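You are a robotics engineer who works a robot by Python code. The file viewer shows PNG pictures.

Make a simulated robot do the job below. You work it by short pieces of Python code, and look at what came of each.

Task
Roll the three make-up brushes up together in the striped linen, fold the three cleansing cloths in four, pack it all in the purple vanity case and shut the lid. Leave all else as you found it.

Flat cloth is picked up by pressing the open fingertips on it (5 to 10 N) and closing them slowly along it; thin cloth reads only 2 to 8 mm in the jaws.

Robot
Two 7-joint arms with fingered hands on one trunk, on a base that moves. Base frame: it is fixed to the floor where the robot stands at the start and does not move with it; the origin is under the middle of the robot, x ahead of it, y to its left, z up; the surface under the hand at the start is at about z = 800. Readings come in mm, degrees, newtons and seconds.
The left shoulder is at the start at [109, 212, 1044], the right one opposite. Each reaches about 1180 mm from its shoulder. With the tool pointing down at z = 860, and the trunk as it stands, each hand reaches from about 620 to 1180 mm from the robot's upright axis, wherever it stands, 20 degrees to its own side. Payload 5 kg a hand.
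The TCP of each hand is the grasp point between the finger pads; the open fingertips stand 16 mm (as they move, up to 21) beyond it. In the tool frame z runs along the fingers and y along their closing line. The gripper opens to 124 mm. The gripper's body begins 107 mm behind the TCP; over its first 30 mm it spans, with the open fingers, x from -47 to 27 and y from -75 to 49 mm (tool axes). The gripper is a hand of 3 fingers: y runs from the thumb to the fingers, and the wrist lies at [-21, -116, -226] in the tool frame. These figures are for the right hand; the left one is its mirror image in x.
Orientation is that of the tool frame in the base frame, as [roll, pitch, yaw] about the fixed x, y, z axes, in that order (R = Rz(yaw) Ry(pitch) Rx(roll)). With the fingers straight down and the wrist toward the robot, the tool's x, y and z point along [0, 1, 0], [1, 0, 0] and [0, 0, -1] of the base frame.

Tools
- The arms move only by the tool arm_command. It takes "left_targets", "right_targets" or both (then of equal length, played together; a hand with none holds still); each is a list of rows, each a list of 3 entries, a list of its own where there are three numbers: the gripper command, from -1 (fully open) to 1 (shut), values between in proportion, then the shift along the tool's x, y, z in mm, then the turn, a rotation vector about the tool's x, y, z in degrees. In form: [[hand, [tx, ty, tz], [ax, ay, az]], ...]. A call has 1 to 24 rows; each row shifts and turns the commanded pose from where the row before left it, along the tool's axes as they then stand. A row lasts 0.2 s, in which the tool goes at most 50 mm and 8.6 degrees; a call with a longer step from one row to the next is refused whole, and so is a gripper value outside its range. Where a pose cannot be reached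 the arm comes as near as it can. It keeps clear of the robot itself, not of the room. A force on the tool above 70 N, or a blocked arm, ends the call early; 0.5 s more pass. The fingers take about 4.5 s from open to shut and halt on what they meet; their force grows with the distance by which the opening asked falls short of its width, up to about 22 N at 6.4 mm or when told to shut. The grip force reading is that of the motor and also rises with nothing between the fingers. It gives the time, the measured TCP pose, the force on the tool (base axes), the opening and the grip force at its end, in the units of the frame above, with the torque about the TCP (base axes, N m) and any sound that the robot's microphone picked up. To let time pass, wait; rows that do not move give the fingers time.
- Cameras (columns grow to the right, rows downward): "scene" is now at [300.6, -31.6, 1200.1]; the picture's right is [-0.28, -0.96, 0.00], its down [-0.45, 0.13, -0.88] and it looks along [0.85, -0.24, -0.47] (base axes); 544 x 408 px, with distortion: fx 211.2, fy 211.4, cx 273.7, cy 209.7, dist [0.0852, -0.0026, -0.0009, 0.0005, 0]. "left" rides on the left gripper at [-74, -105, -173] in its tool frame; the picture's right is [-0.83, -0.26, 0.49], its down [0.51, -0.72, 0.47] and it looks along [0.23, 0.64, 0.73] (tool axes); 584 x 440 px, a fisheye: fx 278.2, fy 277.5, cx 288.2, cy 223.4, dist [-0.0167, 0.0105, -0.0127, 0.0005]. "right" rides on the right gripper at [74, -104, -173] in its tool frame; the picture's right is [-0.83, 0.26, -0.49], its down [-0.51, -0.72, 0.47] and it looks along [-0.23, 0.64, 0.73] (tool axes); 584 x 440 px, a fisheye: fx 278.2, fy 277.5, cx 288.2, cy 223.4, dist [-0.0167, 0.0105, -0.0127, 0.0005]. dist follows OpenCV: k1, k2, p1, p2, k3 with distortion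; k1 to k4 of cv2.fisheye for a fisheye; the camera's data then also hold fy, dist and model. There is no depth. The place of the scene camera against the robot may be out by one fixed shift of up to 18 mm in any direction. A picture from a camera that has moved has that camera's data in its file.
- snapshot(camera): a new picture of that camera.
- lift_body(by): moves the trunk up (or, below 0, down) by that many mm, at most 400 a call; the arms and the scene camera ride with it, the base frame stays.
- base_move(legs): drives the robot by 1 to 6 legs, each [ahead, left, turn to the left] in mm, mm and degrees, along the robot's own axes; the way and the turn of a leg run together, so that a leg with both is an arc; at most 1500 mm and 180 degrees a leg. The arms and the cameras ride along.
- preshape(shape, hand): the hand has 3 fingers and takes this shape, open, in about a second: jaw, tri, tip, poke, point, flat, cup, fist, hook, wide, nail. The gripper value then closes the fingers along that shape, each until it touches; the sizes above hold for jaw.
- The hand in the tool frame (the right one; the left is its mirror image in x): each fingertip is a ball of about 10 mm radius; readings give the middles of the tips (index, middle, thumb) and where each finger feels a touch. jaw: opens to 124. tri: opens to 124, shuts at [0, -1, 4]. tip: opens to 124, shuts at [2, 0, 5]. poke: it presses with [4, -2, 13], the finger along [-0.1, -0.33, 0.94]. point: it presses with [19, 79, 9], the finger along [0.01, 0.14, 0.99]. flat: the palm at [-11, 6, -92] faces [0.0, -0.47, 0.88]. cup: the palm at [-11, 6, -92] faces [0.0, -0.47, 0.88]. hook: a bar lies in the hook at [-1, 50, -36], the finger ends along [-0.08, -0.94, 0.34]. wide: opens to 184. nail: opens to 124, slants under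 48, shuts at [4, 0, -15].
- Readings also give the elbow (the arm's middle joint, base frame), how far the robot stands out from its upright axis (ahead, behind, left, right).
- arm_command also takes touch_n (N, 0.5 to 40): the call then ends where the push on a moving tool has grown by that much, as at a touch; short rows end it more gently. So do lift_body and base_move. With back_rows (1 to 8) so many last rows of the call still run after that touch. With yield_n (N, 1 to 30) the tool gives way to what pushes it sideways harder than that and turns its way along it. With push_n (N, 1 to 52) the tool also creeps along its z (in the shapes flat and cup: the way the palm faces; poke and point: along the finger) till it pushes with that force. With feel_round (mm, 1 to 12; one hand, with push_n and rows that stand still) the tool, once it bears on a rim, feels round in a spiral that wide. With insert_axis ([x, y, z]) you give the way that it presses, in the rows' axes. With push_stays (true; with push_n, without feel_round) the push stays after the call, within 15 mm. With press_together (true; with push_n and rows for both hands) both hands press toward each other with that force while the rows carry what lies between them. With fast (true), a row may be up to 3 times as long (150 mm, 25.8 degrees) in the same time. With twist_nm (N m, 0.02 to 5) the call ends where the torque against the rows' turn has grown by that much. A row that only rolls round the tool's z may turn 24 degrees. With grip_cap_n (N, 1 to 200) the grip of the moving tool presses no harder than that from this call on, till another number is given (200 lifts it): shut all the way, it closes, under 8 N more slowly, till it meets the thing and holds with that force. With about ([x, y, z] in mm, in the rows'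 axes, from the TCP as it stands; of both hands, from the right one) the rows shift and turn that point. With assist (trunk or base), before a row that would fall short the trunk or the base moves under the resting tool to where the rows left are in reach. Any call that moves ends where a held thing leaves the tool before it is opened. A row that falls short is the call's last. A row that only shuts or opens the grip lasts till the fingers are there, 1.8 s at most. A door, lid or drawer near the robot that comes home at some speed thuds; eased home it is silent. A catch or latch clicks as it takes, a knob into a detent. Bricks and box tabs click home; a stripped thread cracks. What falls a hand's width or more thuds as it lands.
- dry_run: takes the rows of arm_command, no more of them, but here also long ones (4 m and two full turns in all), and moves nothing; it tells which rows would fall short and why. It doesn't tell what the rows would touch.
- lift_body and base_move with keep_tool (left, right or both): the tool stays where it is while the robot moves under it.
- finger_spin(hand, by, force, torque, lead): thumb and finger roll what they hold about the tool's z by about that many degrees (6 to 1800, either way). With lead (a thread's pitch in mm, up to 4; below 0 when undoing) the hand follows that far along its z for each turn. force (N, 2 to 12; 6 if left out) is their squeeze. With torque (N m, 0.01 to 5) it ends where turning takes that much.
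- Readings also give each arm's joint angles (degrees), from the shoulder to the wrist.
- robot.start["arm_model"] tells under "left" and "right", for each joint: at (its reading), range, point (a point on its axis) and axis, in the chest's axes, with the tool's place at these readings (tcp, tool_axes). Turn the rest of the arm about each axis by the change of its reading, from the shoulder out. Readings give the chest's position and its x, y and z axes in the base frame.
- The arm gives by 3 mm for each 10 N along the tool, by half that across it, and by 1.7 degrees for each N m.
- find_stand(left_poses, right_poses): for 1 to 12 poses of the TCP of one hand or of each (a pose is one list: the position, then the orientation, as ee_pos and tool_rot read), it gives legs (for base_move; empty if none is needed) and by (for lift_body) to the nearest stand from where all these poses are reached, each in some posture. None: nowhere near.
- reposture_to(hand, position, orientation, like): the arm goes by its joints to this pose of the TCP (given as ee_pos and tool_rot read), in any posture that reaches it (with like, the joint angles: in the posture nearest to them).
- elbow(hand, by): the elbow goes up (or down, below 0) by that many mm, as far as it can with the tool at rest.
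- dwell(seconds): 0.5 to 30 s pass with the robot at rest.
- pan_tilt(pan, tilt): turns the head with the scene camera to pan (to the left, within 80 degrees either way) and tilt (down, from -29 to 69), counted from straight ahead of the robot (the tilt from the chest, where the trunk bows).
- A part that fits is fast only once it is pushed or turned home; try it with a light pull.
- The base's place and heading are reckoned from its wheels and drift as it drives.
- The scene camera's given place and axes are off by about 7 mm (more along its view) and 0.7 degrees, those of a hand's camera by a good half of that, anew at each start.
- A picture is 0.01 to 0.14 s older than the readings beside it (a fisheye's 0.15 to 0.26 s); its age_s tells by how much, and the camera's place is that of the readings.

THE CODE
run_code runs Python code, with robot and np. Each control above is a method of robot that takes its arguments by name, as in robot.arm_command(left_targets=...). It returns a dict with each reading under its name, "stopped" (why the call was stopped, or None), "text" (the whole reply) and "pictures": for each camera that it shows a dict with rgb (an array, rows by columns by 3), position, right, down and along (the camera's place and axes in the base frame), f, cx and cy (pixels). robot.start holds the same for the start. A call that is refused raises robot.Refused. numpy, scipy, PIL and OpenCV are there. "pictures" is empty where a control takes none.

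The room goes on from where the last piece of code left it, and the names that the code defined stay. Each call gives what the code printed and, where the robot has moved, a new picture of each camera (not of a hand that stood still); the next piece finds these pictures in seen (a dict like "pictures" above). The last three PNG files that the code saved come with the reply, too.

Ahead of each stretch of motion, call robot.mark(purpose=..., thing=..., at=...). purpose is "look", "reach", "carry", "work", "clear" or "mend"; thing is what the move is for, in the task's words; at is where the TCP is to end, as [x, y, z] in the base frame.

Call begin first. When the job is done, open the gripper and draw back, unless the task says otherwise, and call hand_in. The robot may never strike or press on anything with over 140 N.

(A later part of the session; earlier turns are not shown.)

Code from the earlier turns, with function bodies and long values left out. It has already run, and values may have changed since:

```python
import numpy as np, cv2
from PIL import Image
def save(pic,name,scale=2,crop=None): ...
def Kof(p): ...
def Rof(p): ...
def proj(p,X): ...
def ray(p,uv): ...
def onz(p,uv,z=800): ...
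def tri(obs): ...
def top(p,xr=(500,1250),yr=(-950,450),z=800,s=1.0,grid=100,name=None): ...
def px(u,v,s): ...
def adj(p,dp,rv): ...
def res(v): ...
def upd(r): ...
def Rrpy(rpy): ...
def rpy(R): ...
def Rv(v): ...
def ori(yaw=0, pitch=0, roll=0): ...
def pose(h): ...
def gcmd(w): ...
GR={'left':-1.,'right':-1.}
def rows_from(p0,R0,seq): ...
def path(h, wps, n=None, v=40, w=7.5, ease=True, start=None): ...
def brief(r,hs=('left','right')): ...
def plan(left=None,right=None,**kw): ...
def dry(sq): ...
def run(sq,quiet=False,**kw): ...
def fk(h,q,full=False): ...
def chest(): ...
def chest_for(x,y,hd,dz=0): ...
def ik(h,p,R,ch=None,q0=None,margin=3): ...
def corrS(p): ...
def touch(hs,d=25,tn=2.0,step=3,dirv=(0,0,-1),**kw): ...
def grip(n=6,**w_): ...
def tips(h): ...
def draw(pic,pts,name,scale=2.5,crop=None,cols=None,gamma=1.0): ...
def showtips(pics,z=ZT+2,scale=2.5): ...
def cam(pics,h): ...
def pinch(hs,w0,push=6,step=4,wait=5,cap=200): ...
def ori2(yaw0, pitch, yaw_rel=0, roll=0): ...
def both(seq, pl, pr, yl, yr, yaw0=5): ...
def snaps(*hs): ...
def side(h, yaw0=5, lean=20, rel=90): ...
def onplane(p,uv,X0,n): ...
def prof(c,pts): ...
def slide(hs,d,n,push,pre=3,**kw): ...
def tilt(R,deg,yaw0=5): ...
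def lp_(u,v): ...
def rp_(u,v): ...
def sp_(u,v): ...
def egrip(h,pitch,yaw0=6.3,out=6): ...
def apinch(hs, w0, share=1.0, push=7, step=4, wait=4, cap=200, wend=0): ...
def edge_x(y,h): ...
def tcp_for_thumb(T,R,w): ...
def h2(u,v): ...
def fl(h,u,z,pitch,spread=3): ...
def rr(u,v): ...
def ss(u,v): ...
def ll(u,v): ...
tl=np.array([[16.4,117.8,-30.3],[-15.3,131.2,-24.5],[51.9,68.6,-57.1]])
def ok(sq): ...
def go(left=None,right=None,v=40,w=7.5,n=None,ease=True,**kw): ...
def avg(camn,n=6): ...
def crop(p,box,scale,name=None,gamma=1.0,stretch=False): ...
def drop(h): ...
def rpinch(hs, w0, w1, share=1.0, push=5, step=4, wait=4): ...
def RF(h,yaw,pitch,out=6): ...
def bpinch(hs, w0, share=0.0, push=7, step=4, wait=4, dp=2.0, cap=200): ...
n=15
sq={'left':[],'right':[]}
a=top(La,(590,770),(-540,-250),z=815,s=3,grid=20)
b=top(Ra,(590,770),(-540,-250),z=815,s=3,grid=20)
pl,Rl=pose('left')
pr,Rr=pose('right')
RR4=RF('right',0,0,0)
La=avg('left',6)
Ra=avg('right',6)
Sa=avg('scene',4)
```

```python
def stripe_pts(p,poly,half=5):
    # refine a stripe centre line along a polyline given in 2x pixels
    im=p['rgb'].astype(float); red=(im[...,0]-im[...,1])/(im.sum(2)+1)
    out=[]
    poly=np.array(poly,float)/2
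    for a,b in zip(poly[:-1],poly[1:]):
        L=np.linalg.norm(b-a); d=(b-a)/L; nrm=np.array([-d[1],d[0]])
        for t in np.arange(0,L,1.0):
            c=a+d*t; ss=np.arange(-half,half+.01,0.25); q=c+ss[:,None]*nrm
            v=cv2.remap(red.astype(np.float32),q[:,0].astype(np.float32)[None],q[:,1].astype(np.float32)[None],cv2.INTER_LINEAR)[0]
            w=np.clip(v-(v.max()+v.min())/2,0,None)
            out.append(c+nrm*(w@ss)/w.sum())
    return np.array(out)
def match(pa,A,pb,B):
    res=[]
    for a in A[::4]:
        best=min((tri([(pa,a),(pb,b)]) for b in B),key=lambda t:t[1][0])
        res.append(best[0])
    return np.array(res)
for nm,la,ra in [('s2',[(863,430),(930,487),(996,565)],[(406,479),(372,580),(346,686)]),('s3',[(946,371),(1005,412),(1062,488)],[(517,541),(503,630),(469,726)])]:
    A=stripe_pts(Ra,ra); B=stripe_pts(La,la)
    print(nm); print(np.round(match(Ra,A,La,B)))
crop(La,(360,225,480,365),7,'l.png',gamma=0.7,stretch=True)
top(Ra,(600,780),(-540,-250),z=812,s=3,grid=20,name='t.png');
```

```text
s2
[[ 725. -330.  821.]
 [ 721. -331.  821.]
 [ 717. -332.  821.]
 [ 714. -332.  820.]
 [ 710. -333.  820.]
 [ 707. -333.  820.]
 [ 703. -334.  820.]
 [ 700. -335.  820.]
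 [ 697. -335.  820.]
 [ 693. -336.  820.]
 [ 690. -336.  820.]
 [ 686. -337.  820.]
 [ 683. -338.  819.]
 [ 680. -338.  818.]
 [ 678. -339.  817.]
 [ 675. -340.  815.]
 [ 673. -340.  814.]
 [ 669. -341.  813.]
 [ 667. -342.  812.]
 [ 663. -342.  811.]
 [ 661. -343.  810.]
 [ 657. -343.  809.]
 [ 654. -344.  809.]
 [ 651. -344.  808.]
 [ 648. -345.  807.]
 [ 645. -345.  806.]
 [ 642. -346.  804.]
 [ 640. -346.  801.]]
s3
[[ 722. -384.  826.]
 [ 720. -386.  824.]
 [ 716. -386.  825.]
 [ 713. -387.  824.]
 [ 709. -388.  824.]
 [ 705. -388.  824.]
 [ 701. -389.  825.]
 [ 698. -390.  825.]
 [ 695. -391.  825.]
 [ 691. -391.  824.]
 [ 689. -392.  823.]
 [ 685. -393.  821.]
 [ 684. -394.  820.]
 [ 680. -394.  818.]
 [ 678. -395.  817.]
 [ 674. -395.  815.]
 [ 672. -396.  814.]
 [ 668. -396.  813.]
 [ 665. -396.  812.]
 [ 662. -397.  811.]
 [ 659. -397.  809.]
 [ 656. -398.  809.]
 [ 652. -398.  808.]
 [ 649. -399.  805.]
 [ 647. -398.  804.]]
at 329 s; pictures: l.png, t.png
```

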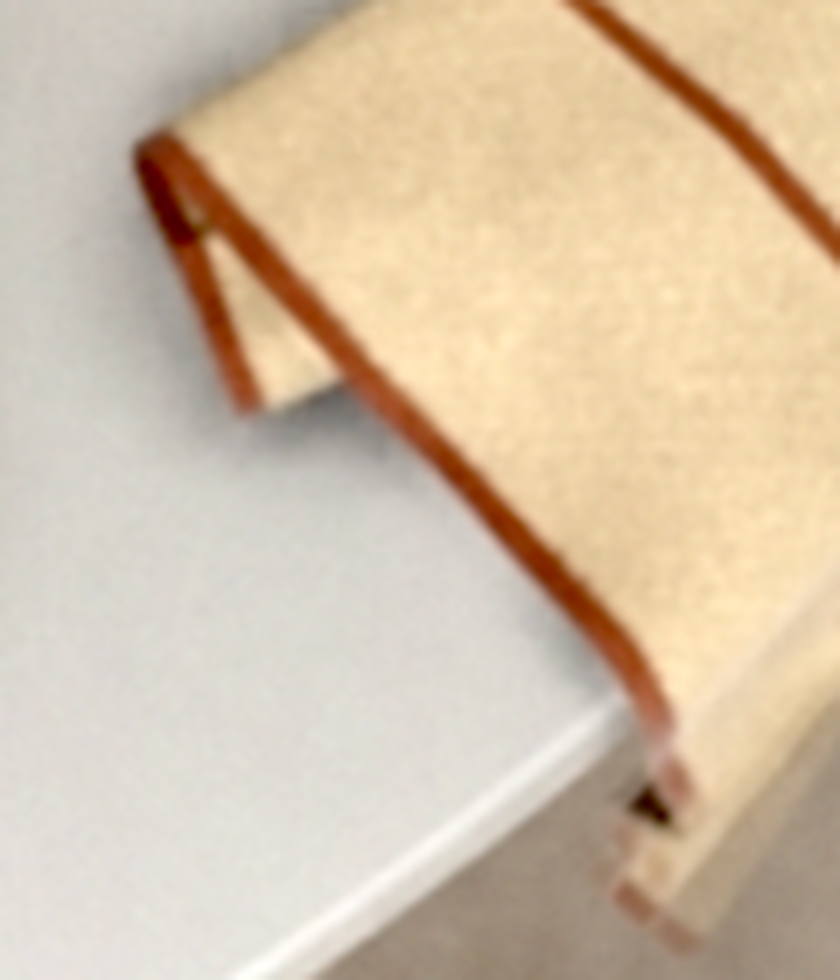

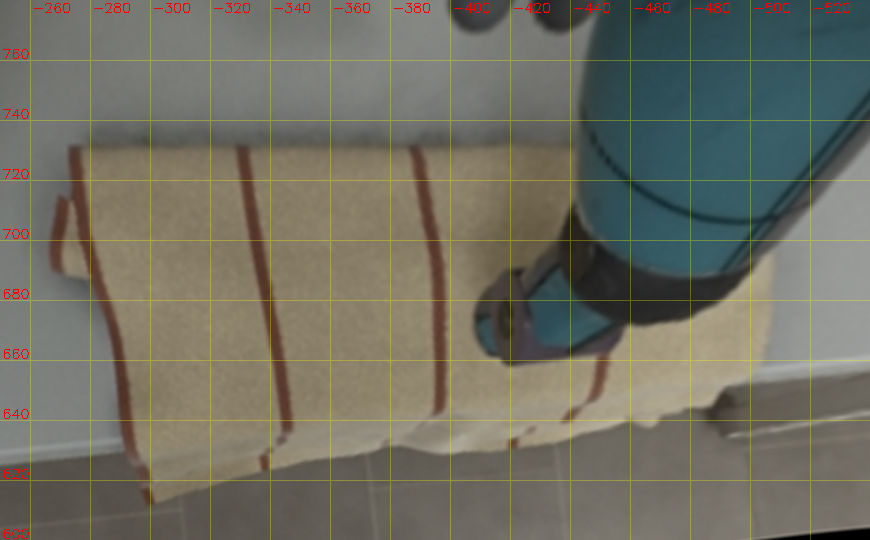

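```python
RR4=ori(0,1)
r=go(right=[((704,-405,838),RR4,gcmd(70)),((703.5,-405,822),RR4,gcmd(70))],v=14)
r=touch('right',d=8,tn=2.0,step=3)
print(tips('right'))
pr,Rr=pose('right')
r=run({'right':[(pr,Rr,gcmd(w)) for w in (64,58,53,48,43,38,33,28,24,20,20,20)]},grip_cap_n=8)
print(tips('right'),r['right_touch'])
La=avg('left',6); Ra=avg('right',6); Sa=avg('scene',4)
save(La,'l.png',2); save(Ra,'r.png',2); crop(Sa,(190,195,320,295),8,'s.png',stretch=True);
```

```text
t 329.6 stopped: None
  right [702.9, -404.3, 821.5] [179.3, 0.2, 90.0] F [0.3, -0.5, -0.3] w 70.6 gf 0.0 elb [420.0, -809.1, 1194.0]
t 330.5 stopped: None
  right [703.6, -404.3, 813.9] [179.3, 0.2, 90.0] F [0.0, 0.0, 0.0] w 70.6 gf 0.0 elb [422.0, -808.1, 1191.1]
[[ 746.8 -396.6  809.4]
 [ 748.6 -420.6  809.3]
 [ 657.5 -403.9  809.1]]
t 333.3 stopped: None
  right [703.8, -404.5, 815.6] [179.1, 0.2, 90.0] F [1.0, 0.0, 3.5] w 46.0 gf 7.9 elb [422.0, -807.7, 1192.0]
[[ 737.3 -395.2  811.1]
 [ 736.7 -420.6  811.5]
 [ 669.4 -404.6  811.1]] [[9.1, 23.9, 8.0], [-16.4, 24.0, 7.5], None]
at 333 s; pictures: scene, right, l.png, r.png, s.png
```

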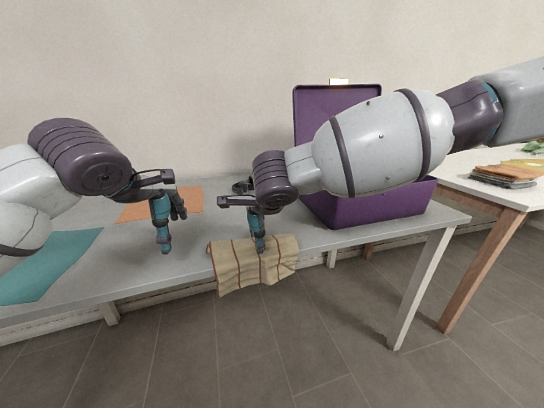

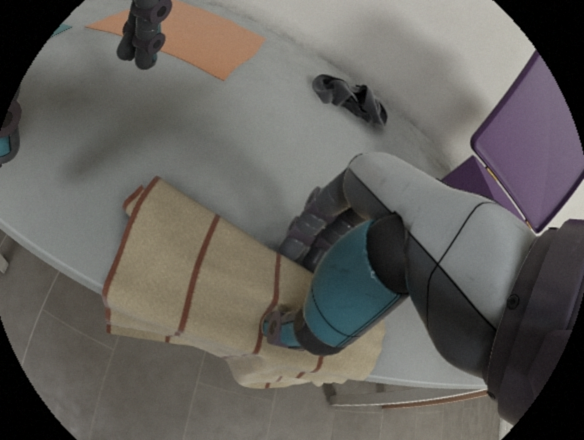

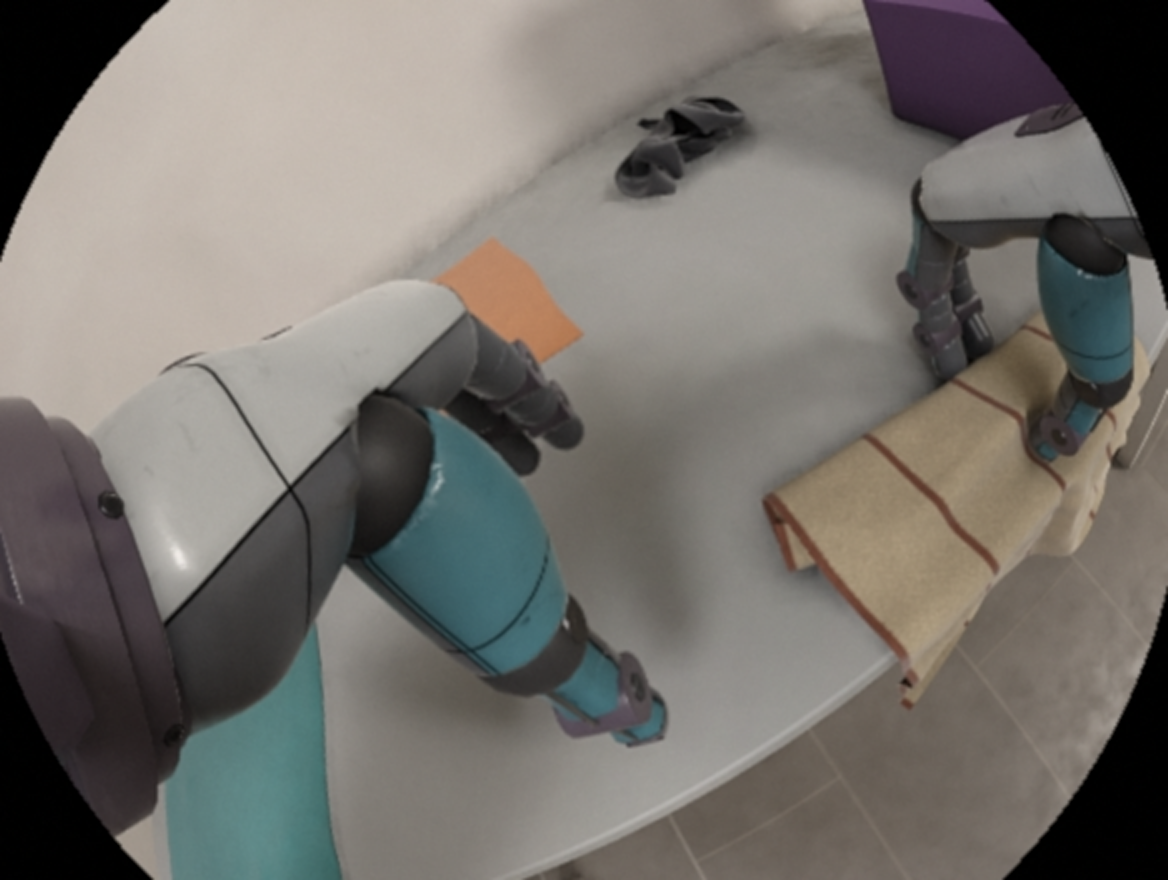

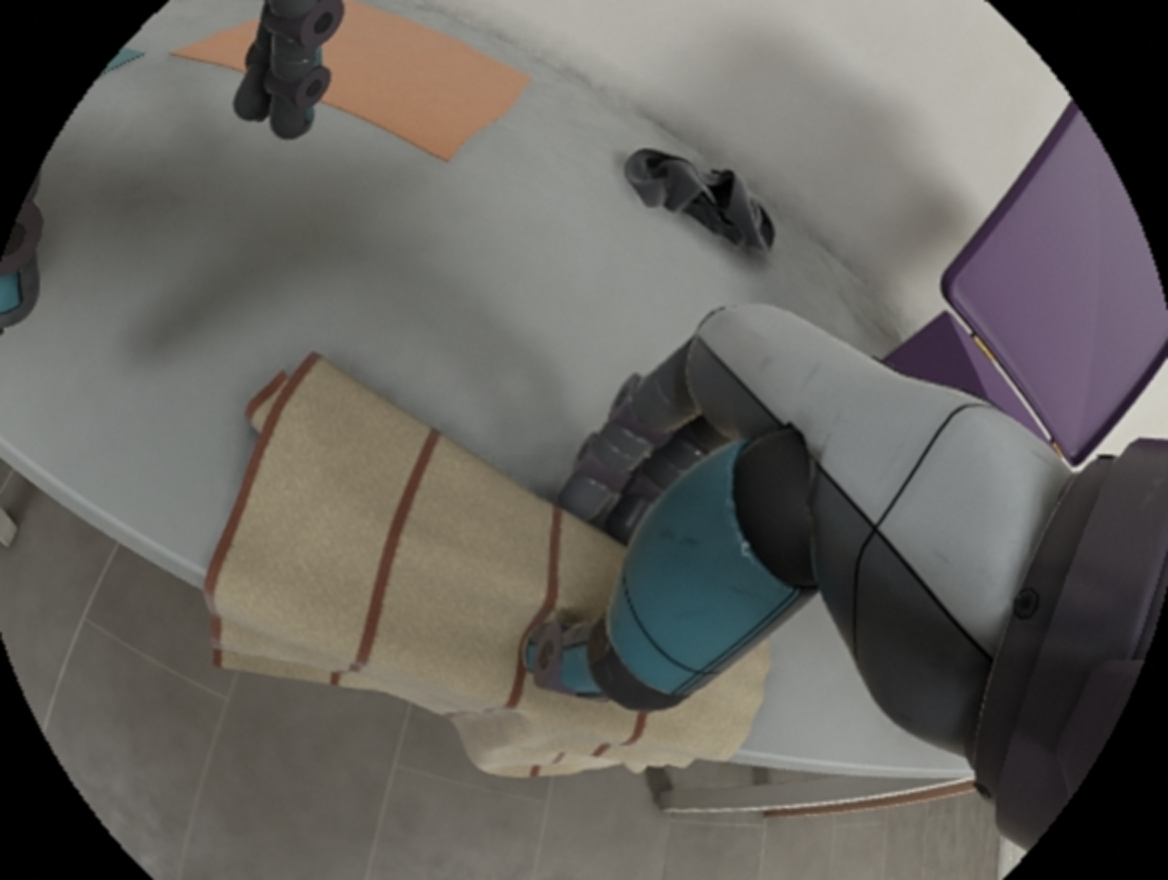

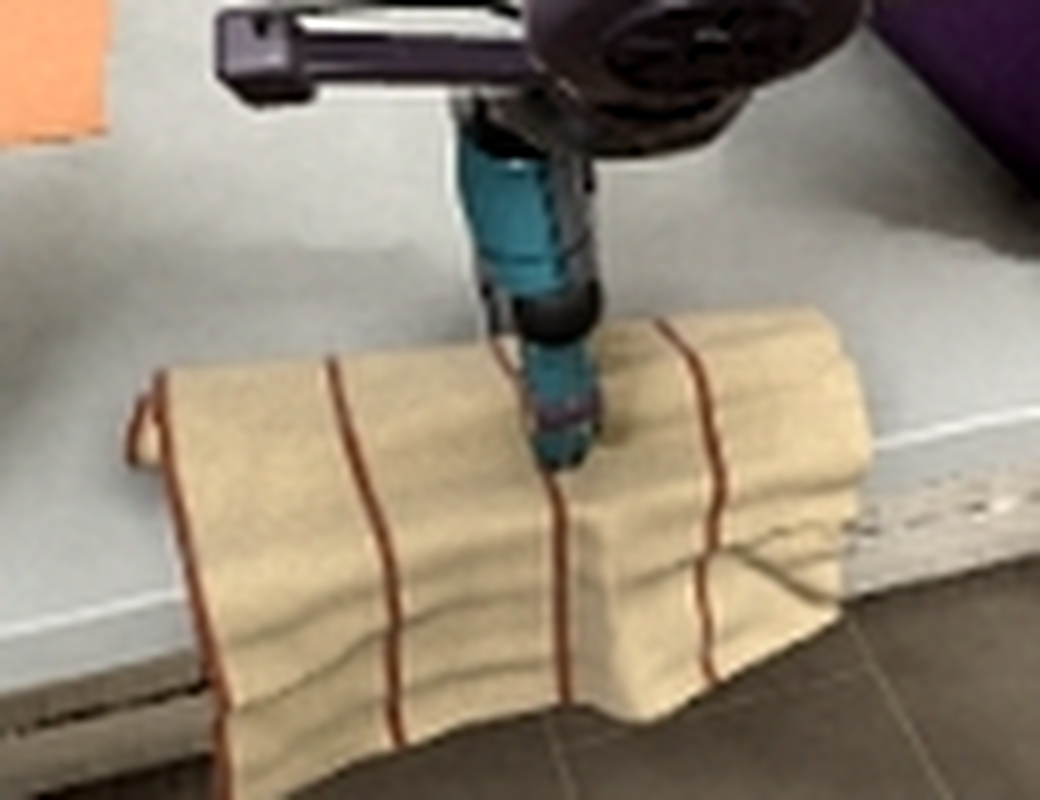

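```python
pr,Rr=pose('right'); pr=pr+[0,0,-1.5]
r=run({'right':[(pr,Rr,gcmd(56))]*2+[(pr+[0,0,-z],Rr,gcmd(56)) for z in(1.5,3,3)]},push_n=3)
print(tips('right'))
pr,Rr=pose('right')
r=run({'right':[(pr,Rr,gcmd(w)) for w in (51,46,41,36,30,24,20,20)]},grip_cap_n=9,push_n=4)
print(tips('right'),r['right_touch'])
```

```text
t 334.8 stopped: None
  right [704.0, -404.3, 813.3] [179.5, 0.1, 90.0] F [1.3, -0.7, 5.9] w 55.9 gf 0.1 elb [423.1, -806.9, 1190.1]
[[ 740.7 -394.9  808. ]
 [ 742.6 -419.9  809.1]
 [ 666.  -403.8  809.1]]
t 336.8 stopped: None
  right [704.0, -404.2, 813.1] [179.4, 0.2, 89.9] F [0.0, -0.5, 3.9] w 49.9 gf 8.3 elb [423.1, -806.9, 1190.1]
[[ 737.9 -394.9  808.3]
 [ 739.  -419.5  809.4]
 [ 671.1 -404.5  809.1]] [[8.8, 25.1, 5.3], [-15.5, 26.2, 5.0], [3.7, -34.3, 12.8]]
at 337 s; pictures: scene, right
```

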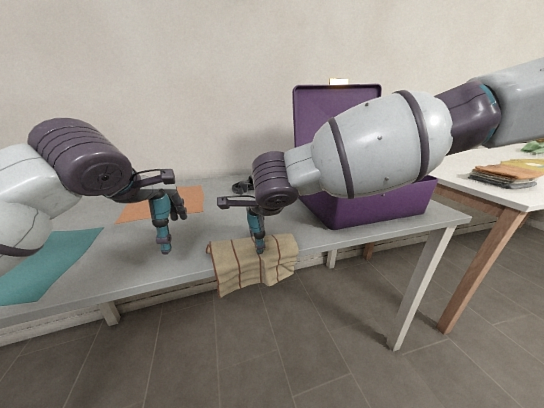

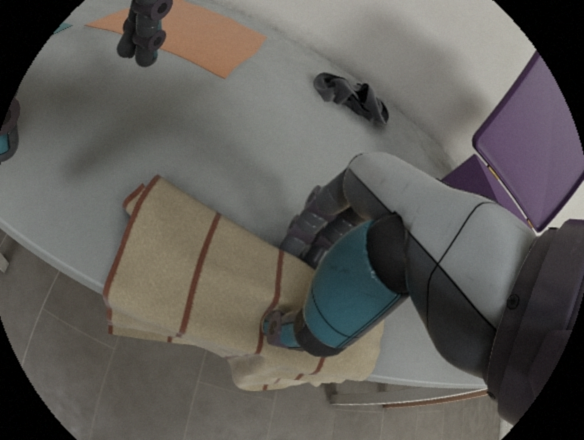

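```python
pr,Rr=pose('right'); g=GR['right']
robot.mark(purpose='work',thing='striped linen with the brushes',at=[790,-405,835])
r=go(right=[(pr+[4,0,9],Rr,g),(pr+[40,0,14],Rr,g),(pr+[90,0,24],Rr,g)],v=12)
print(tips('right'),r['right_touch'])
La=avg('left',6); Ra=avg('right',6); Sa=avg('scene',4)
save(La,'l.png',2); save(Ra,'r.png',2); crop(Sa,(190,185,320,285),8,'s.png',stretch=True);
```

```text
t 339.1 stopped: stopped in row 10 (right hand): the held thing left the tool; the commanded pose is now the measured one
  right [791.7, -405.1, 835.0] [179.4, 0.2, 90.0] F [0.1, 0.0, -0.2] w 25.1 gf 0.5 elb [442.0, -785.0, 1175.1]
Traceback (most recent call last):
  File "code162", line 4, in <module>
    print(tips('right'),r['right_touch'])
                        ~^^^^^^^^^^^^^^^
KeyError: 'right_touch'
at 339 s; pictures: scene, right
```

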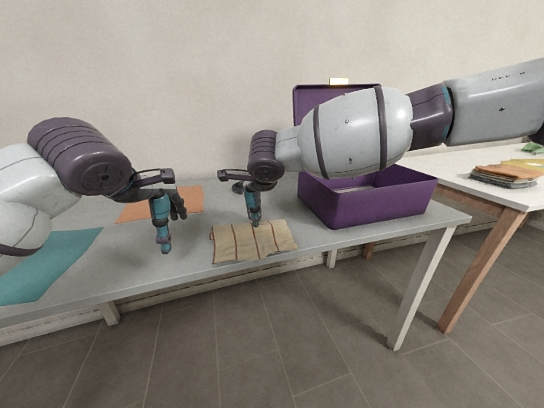

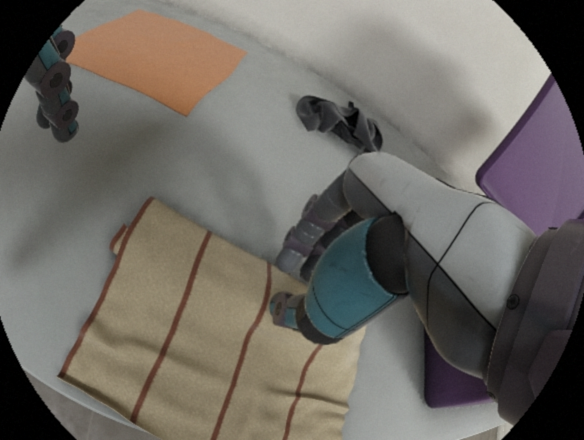

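```python
La=avg('left',6); Ra=avg('right',6); Sa=avg('scene',6)
save(La,'l.png',2); save(Ra,'r.png',2); crop(Sa,(190,185,320,285),8,'s.png',stretch=True);
print(tips('right'))
```

```text
[[ 814.1 -395.4  830.3]
 [ 815.7 -421.4  830.2]
 [ 772.2 -405.3  831.4]]
at 339 s; pictures: l.png, r.png, s.png
```

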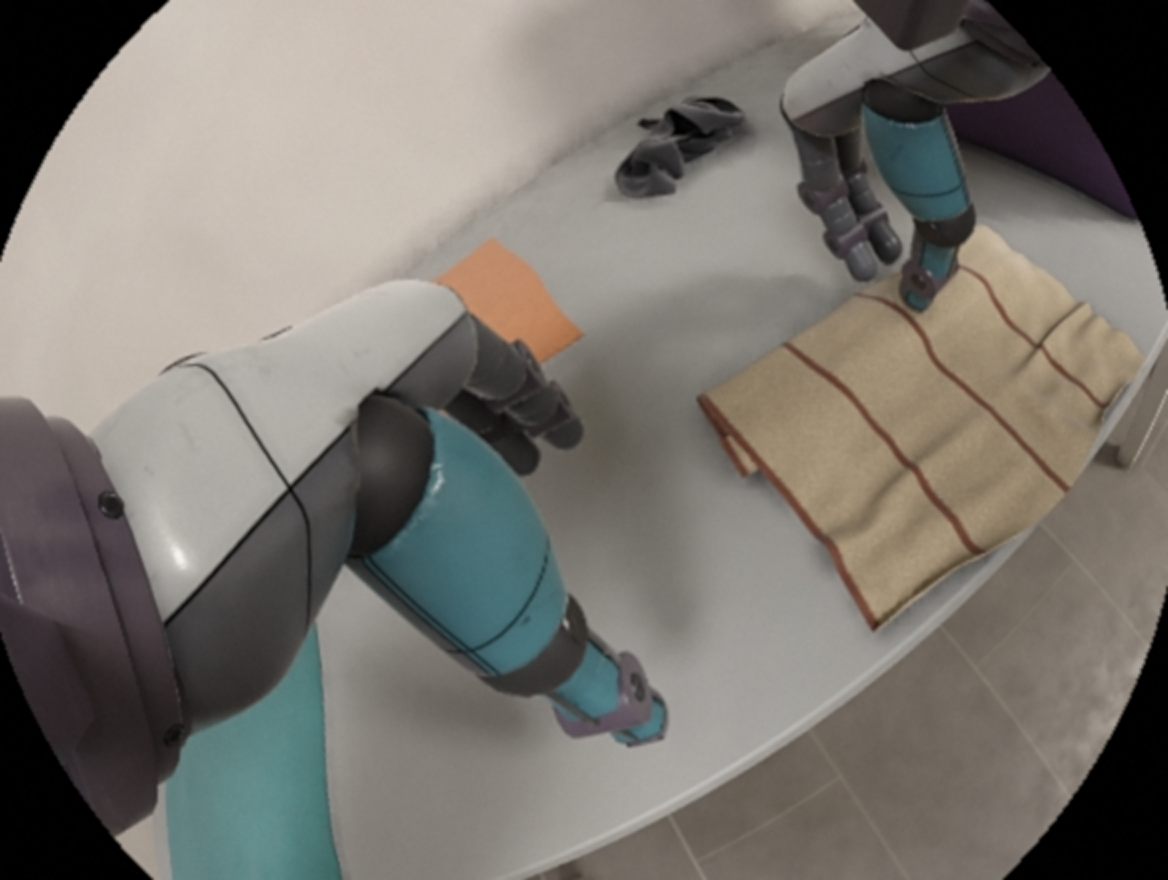

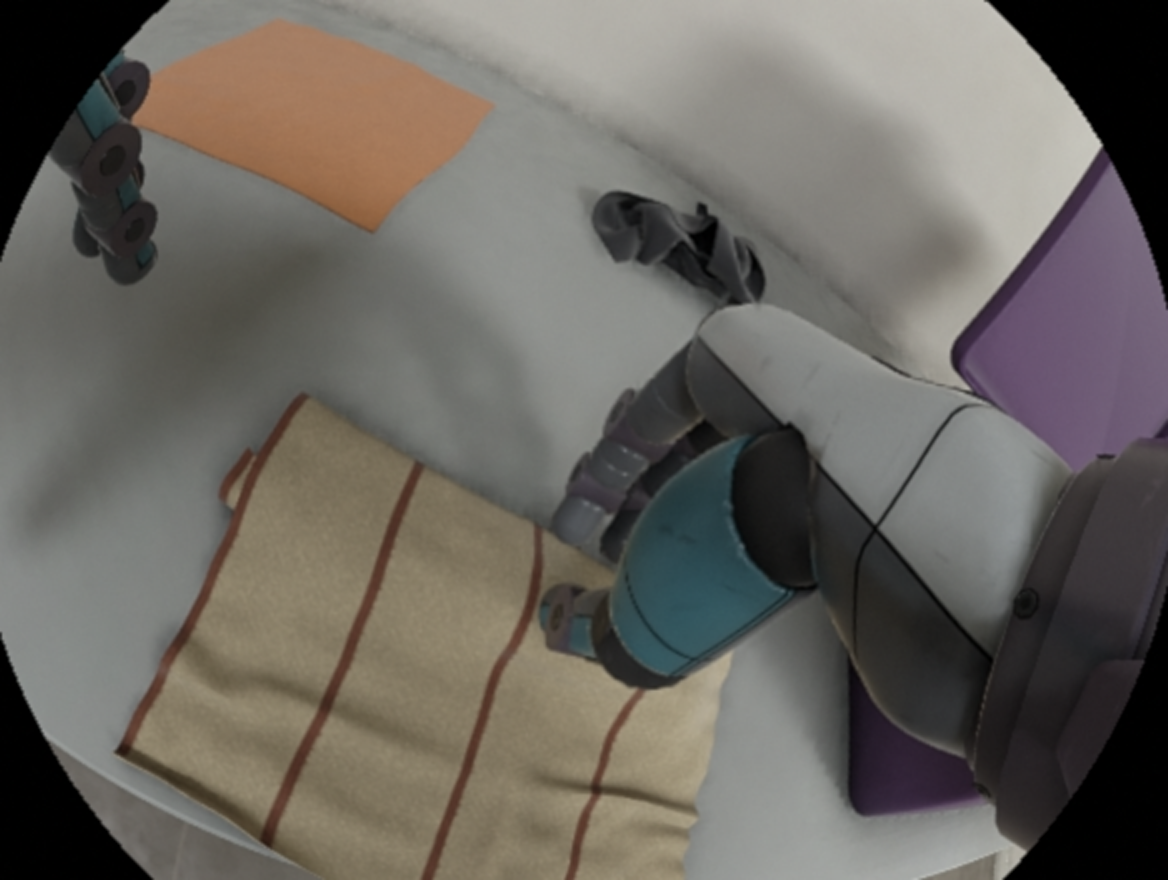

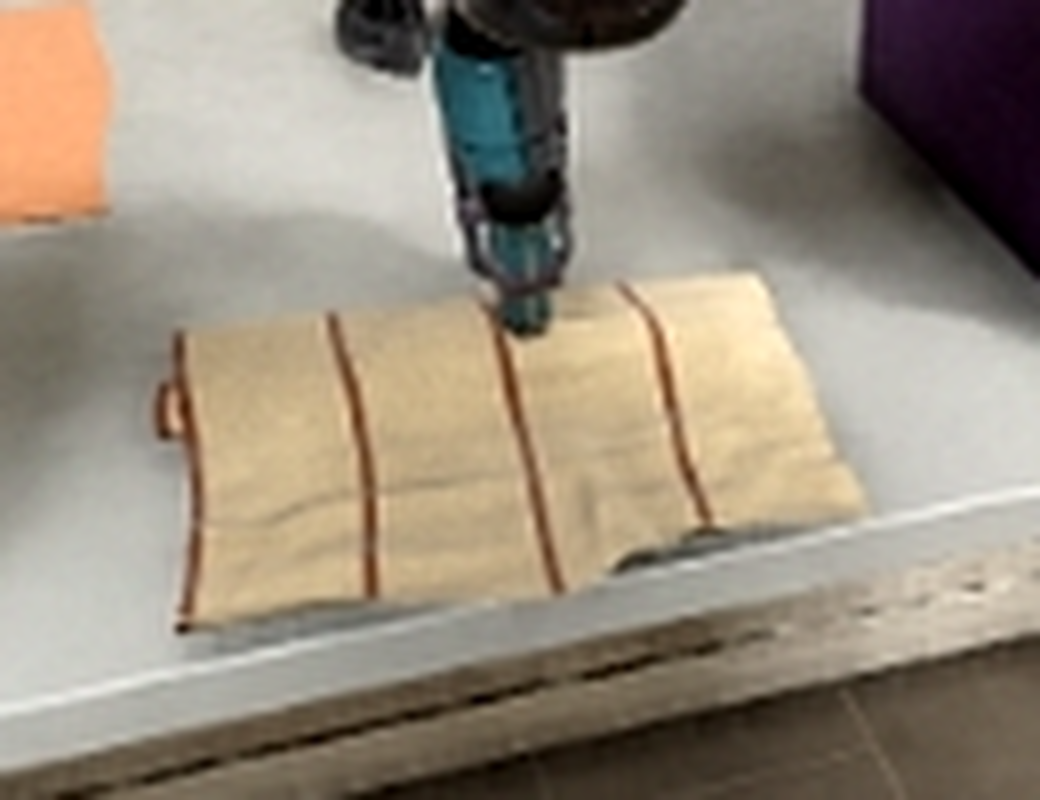

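```python
for nm,la,ra in [('s2',[(786,343),(850,396),(910,467),(978,553)],[(419,463),(381,570),(329,700),(266,843)]),('s3',[(862,295),(910,316),(940,368),(1066,489)],[(537,526),(530,605),(497,675),(430,875)])]:
    A=stripe_pts(Ra,ra); B=stripe_pts(La,la)
    print(nm); print(np.round(match(Ra,A[::2],La,B))[:,[0,1,2]].tolist())
a=top(La,(620,1280),(-620,-200),z=800,s=1.5,grid=50); b=top(Ra,(620,1280),(-620,-200),z=800,s=1.5,grid=50)
Image.fromarray(np.hstack([a,b])).save('t.png')
```

```text
s2
[[802.0, -332.0, 819.0], [795.0, -333.0, 820.0], [788.0, -333.0, 820.0], [781.0, -334.0, 820.0], [774.0, -335.0, 821.0], [767.0, -336.0, 822.0], [761.0, -337.0, 822.0], [756.0, -337.0, 821.0], [751.0, -339.0, 818.0], [746.0, -339.0, 816.0], [741.0, -340.0, 813.0], [735.0, -340.0, 812.0], [729.0, -341.0, 810.0], [724.0, -341.0, 810.0], [718.0, -341.0, 808.0], [712.0, -342.0, 806.0], [707.0, -342.0, 806.0], [701.0, -342.0, 809.0], [695.0, -342.0, 807.0], [689.0, -341.0, 804.0], [684.0, -341.0, 806.0], [678.0, -341.0, 806.0], [672.0, -341.0, 809.0], [666.0, -341.0, 809.0], [660.0, -340.0, 807.0], [654.0, -341.0, 806.0]]
s3
[[799.0, -385.0, 826.0], [793.0, -386.0, 827.0], [785.0, -387.0, 831.0], [778.0, -389.0, 831.0], [772.0, -390.0, 831.0], [766.0, -391.0, 830.0], [761.0, -391.0, 829.0], [756.0, -392.0, 825.0], [751.0, -392.0, 821.0], [748.0, -394.0, 811.0], [742.0, -394.0, 810.0], [736.0, -394.0, 808.0], [730.0, -395.0, 809.0], [723.0, -396.0, 808.0], [717.0, -395.0, 809.0], [711.0, -396.0, 808.0], [705.0, -396.0, 809.0], [698.0, -395.0, 811.0], [692.0, -395.0, 810.0], [686.0, -396.0, 809.0], [680.0, -395.0, 811.0], [674.0, -395.0, 810.0], [668.0, -395.0, 810.0], [662.0, -395.0, 810.0]]
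at 339 s; pictures: t.png
```

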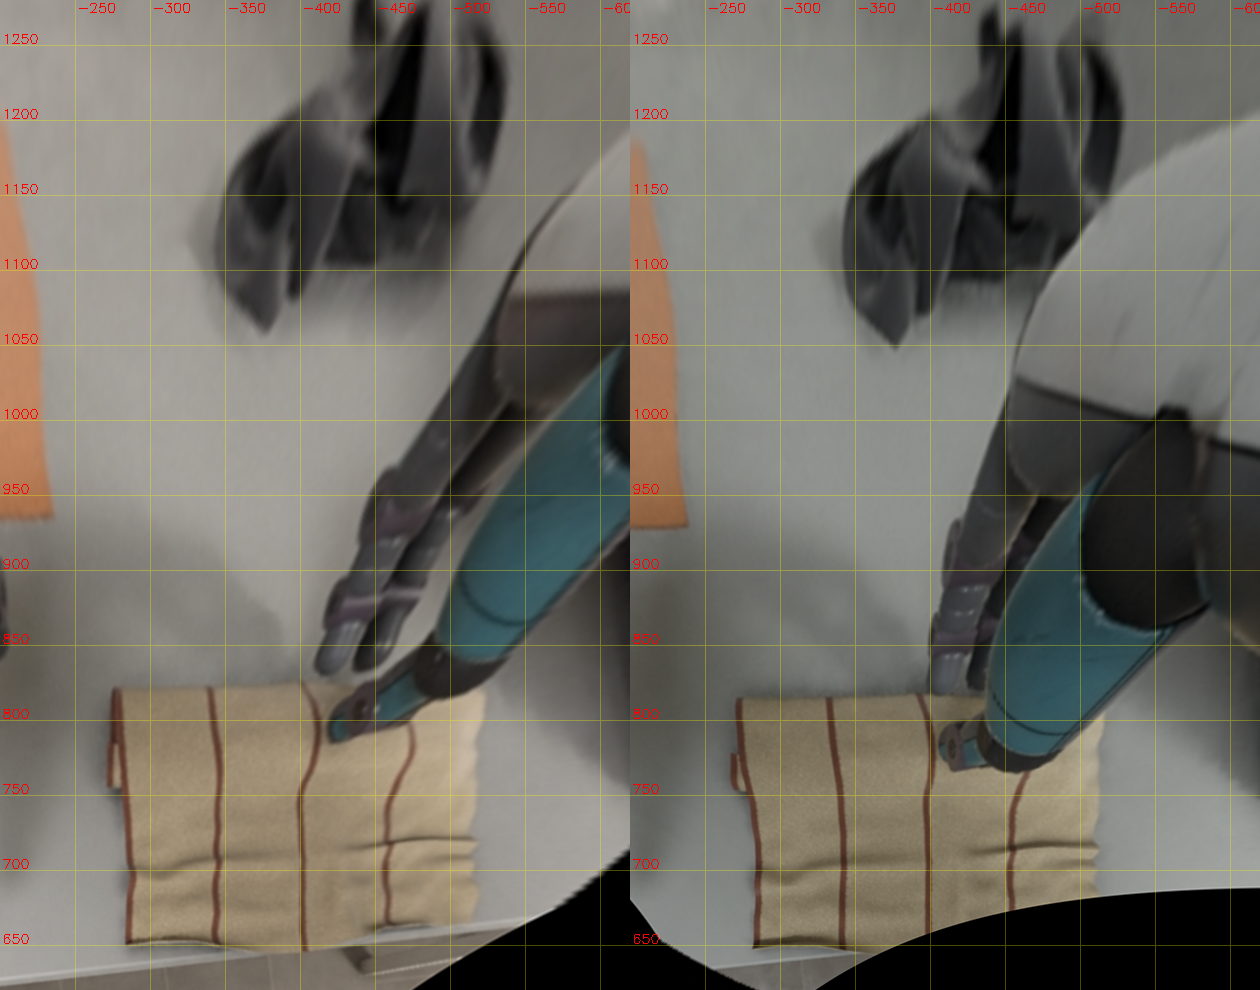

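```python
pr,Rr=pose('right')
robot.mark(purpose='work',thing='striped linen with the brushes',at=[708,-408,750])
r=go(right=[(pr+[-2,0,16],Rr,gcmd(40)),((770,-406,868),ori(0,8),gcmd(40))],v=16)
r=upd(robot.preshape(shape='flat',hand='right')); GR['right']=-1
RFL=ori(0,30,1)
print((RFL@np.array(tl).T).T)
r=go(right=[((725,-408,800),ori(0,24,1),-1),((708,-408,762),RFL,-1)],v=22)
print(tips('right'))
La=avg('left',4); Ra=avg('right',4); Sa=avg('scene',4)
save(La,'l.png',2); save(Ra,'r.png',2); crop(Sa,(190,185,320,285),8,'s.png',stretch=True);
```

```text
t 340.4 stopped: None
  right [770.1, -405.4, 867.8] [172.1, -0.2, 89.9] F [0.1, 0.2, -0.4] w 37.7 gf 0.0 elb [423.8, -806.0, 1190.1]
[[ 86.7  15.9  85.4]
 [101.5 -15.7  86.6]
 [ 30.4  50.9  84.5]]
t 343.2 stopped: None
  right [707.7, -408.3, 761.6] [150.0, -0.7, 90.6] F [0.6, 0.1, -0.5] w 119.0 gf 0.1 elb [435.2, -824.2, 1099.9]
[[ 795.4 -392.5  846.9]
 [ 809.3 -423.   847.8]
 [ 737.8 -358.1  847.4]]
at 343 s; pictures: scene, right, l.png, r.png, s.png
```

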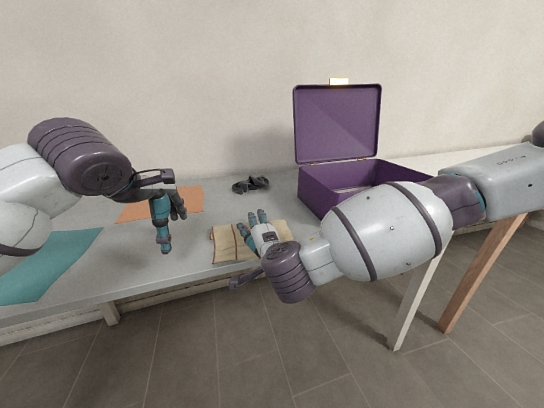

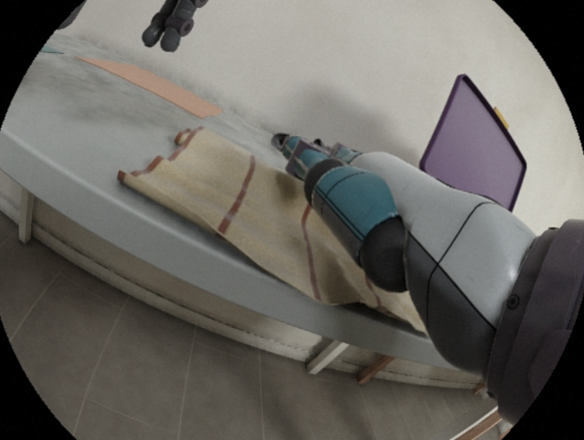

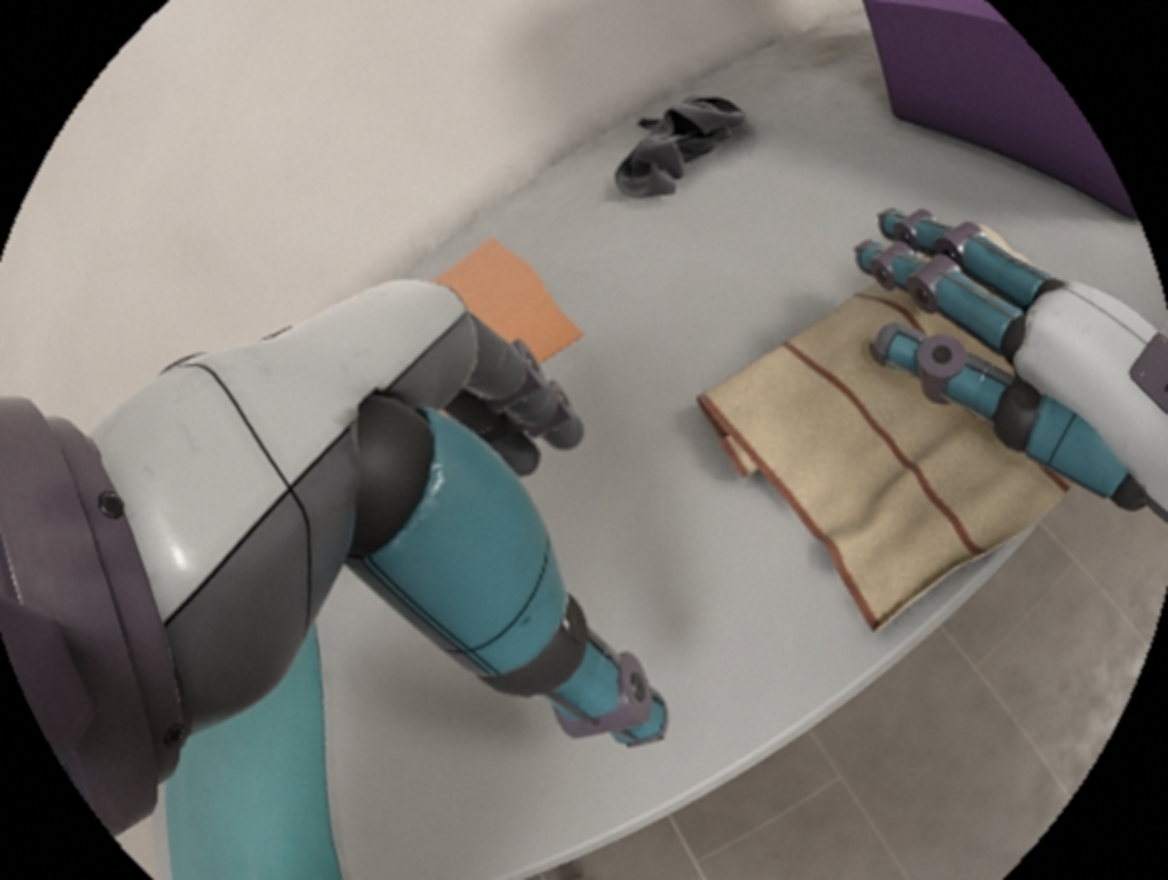

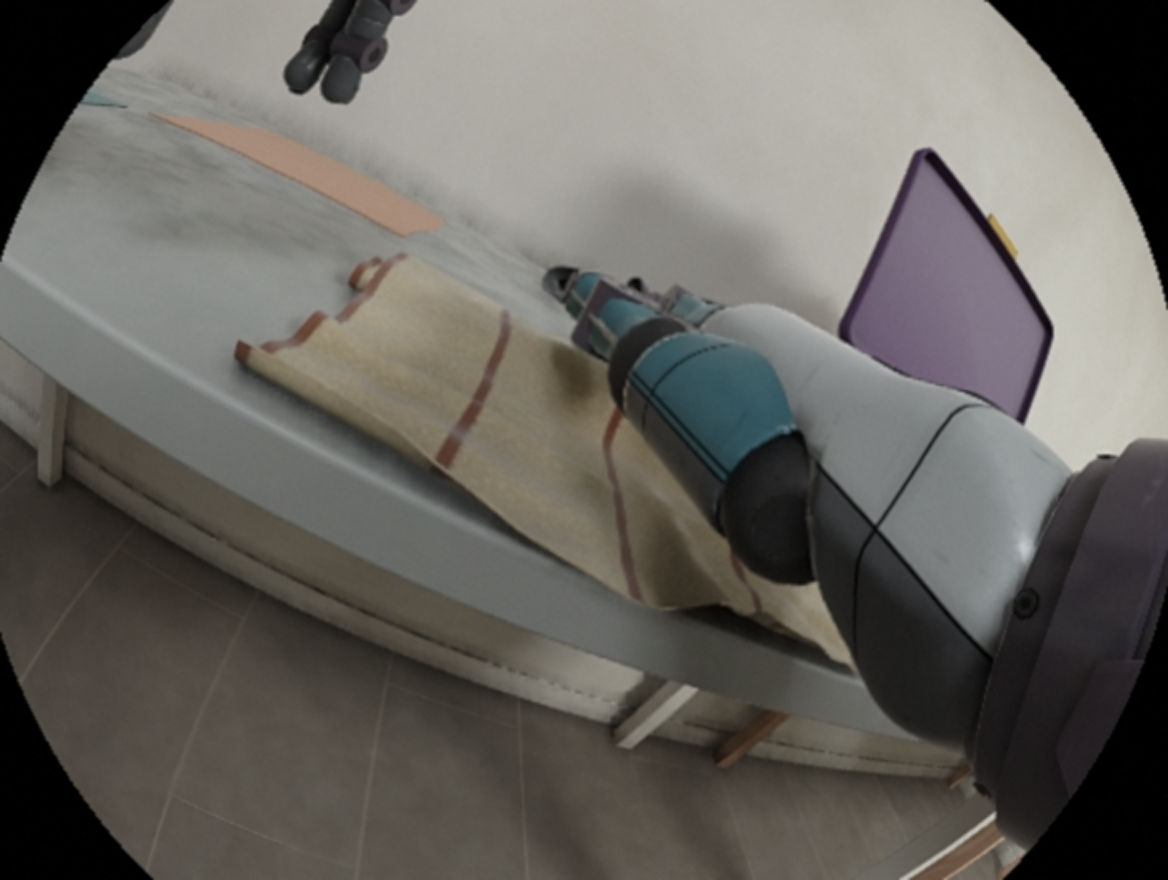

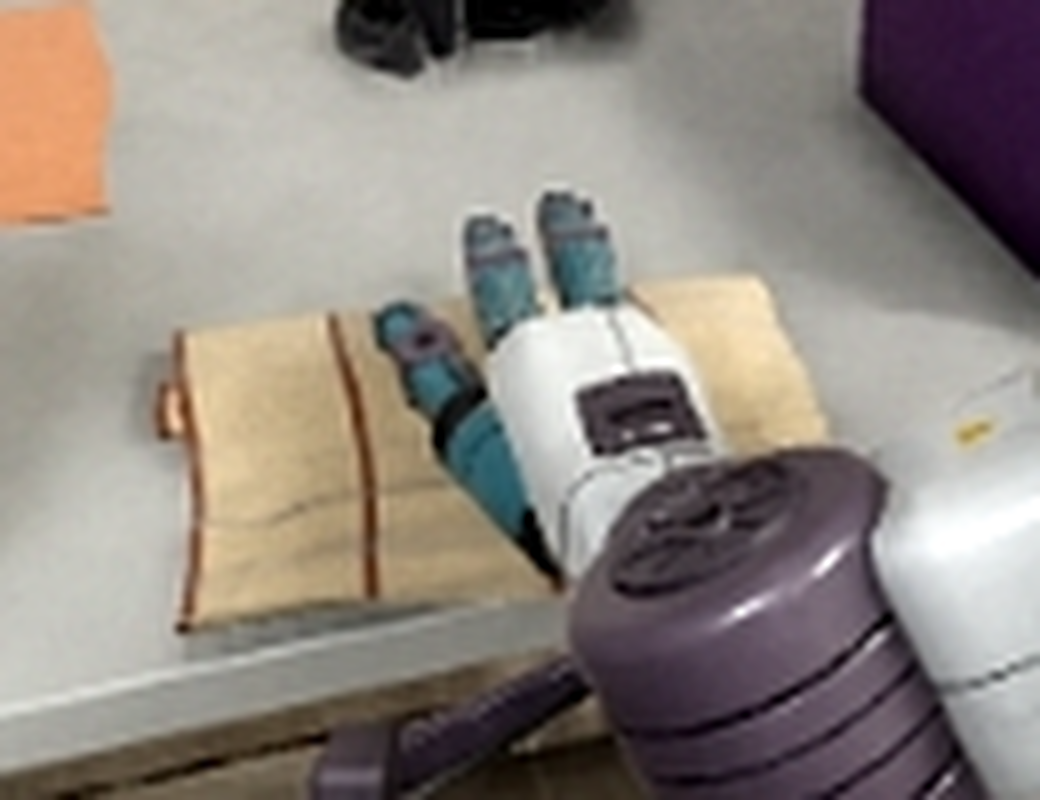

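```python
r=touch('right',d=22,tn=2.0,step=3)
print(tips('right'),r.get('right_touch'))
r=slide(['right'],(90,0,0),12,push=3,pre=2)
print(tips('right'),r.get('right_touch'))
La=avg('left',4); Ra=avg('right',4); Sa=avg('scene',4)
crop(La,(300,70,584,330),4,'l.png',stretch=True); save(Ra,'r.png',2); crop(Sa,(190,175,320,275),8,'s.png',stretch=True);
```

```text
t 345.2 stopped: None
  right [707.6, -408.0, 738.8] [150.1, -0.7, 90.7] F [0.4, 0.2, -0.2] w 119.0 gf 0.1 elb [439.9, -818.9, 1087.0]
[[ 795.5 -392.1  824. ]
 [ 809.3 -422.5  824.8]
 [ 737.7 -357.8  824.6]] None
t 348.5 stopped: None
  right [797.8, -408.6, 733.7] [150.0, -0.7, 90.7] F [-0.3, 0.6, 0.6] w 0.0 gf 0.1 elb [452.9, -798.9, 1085.0]
[[ 885.7 -391.8  818.9]
 [ 899.4 -423.1  819.9]
 [ 828.2 -359.1  817.8]] None
at 348 s; pictures: scene, right, l.png, r.png, s.png
```

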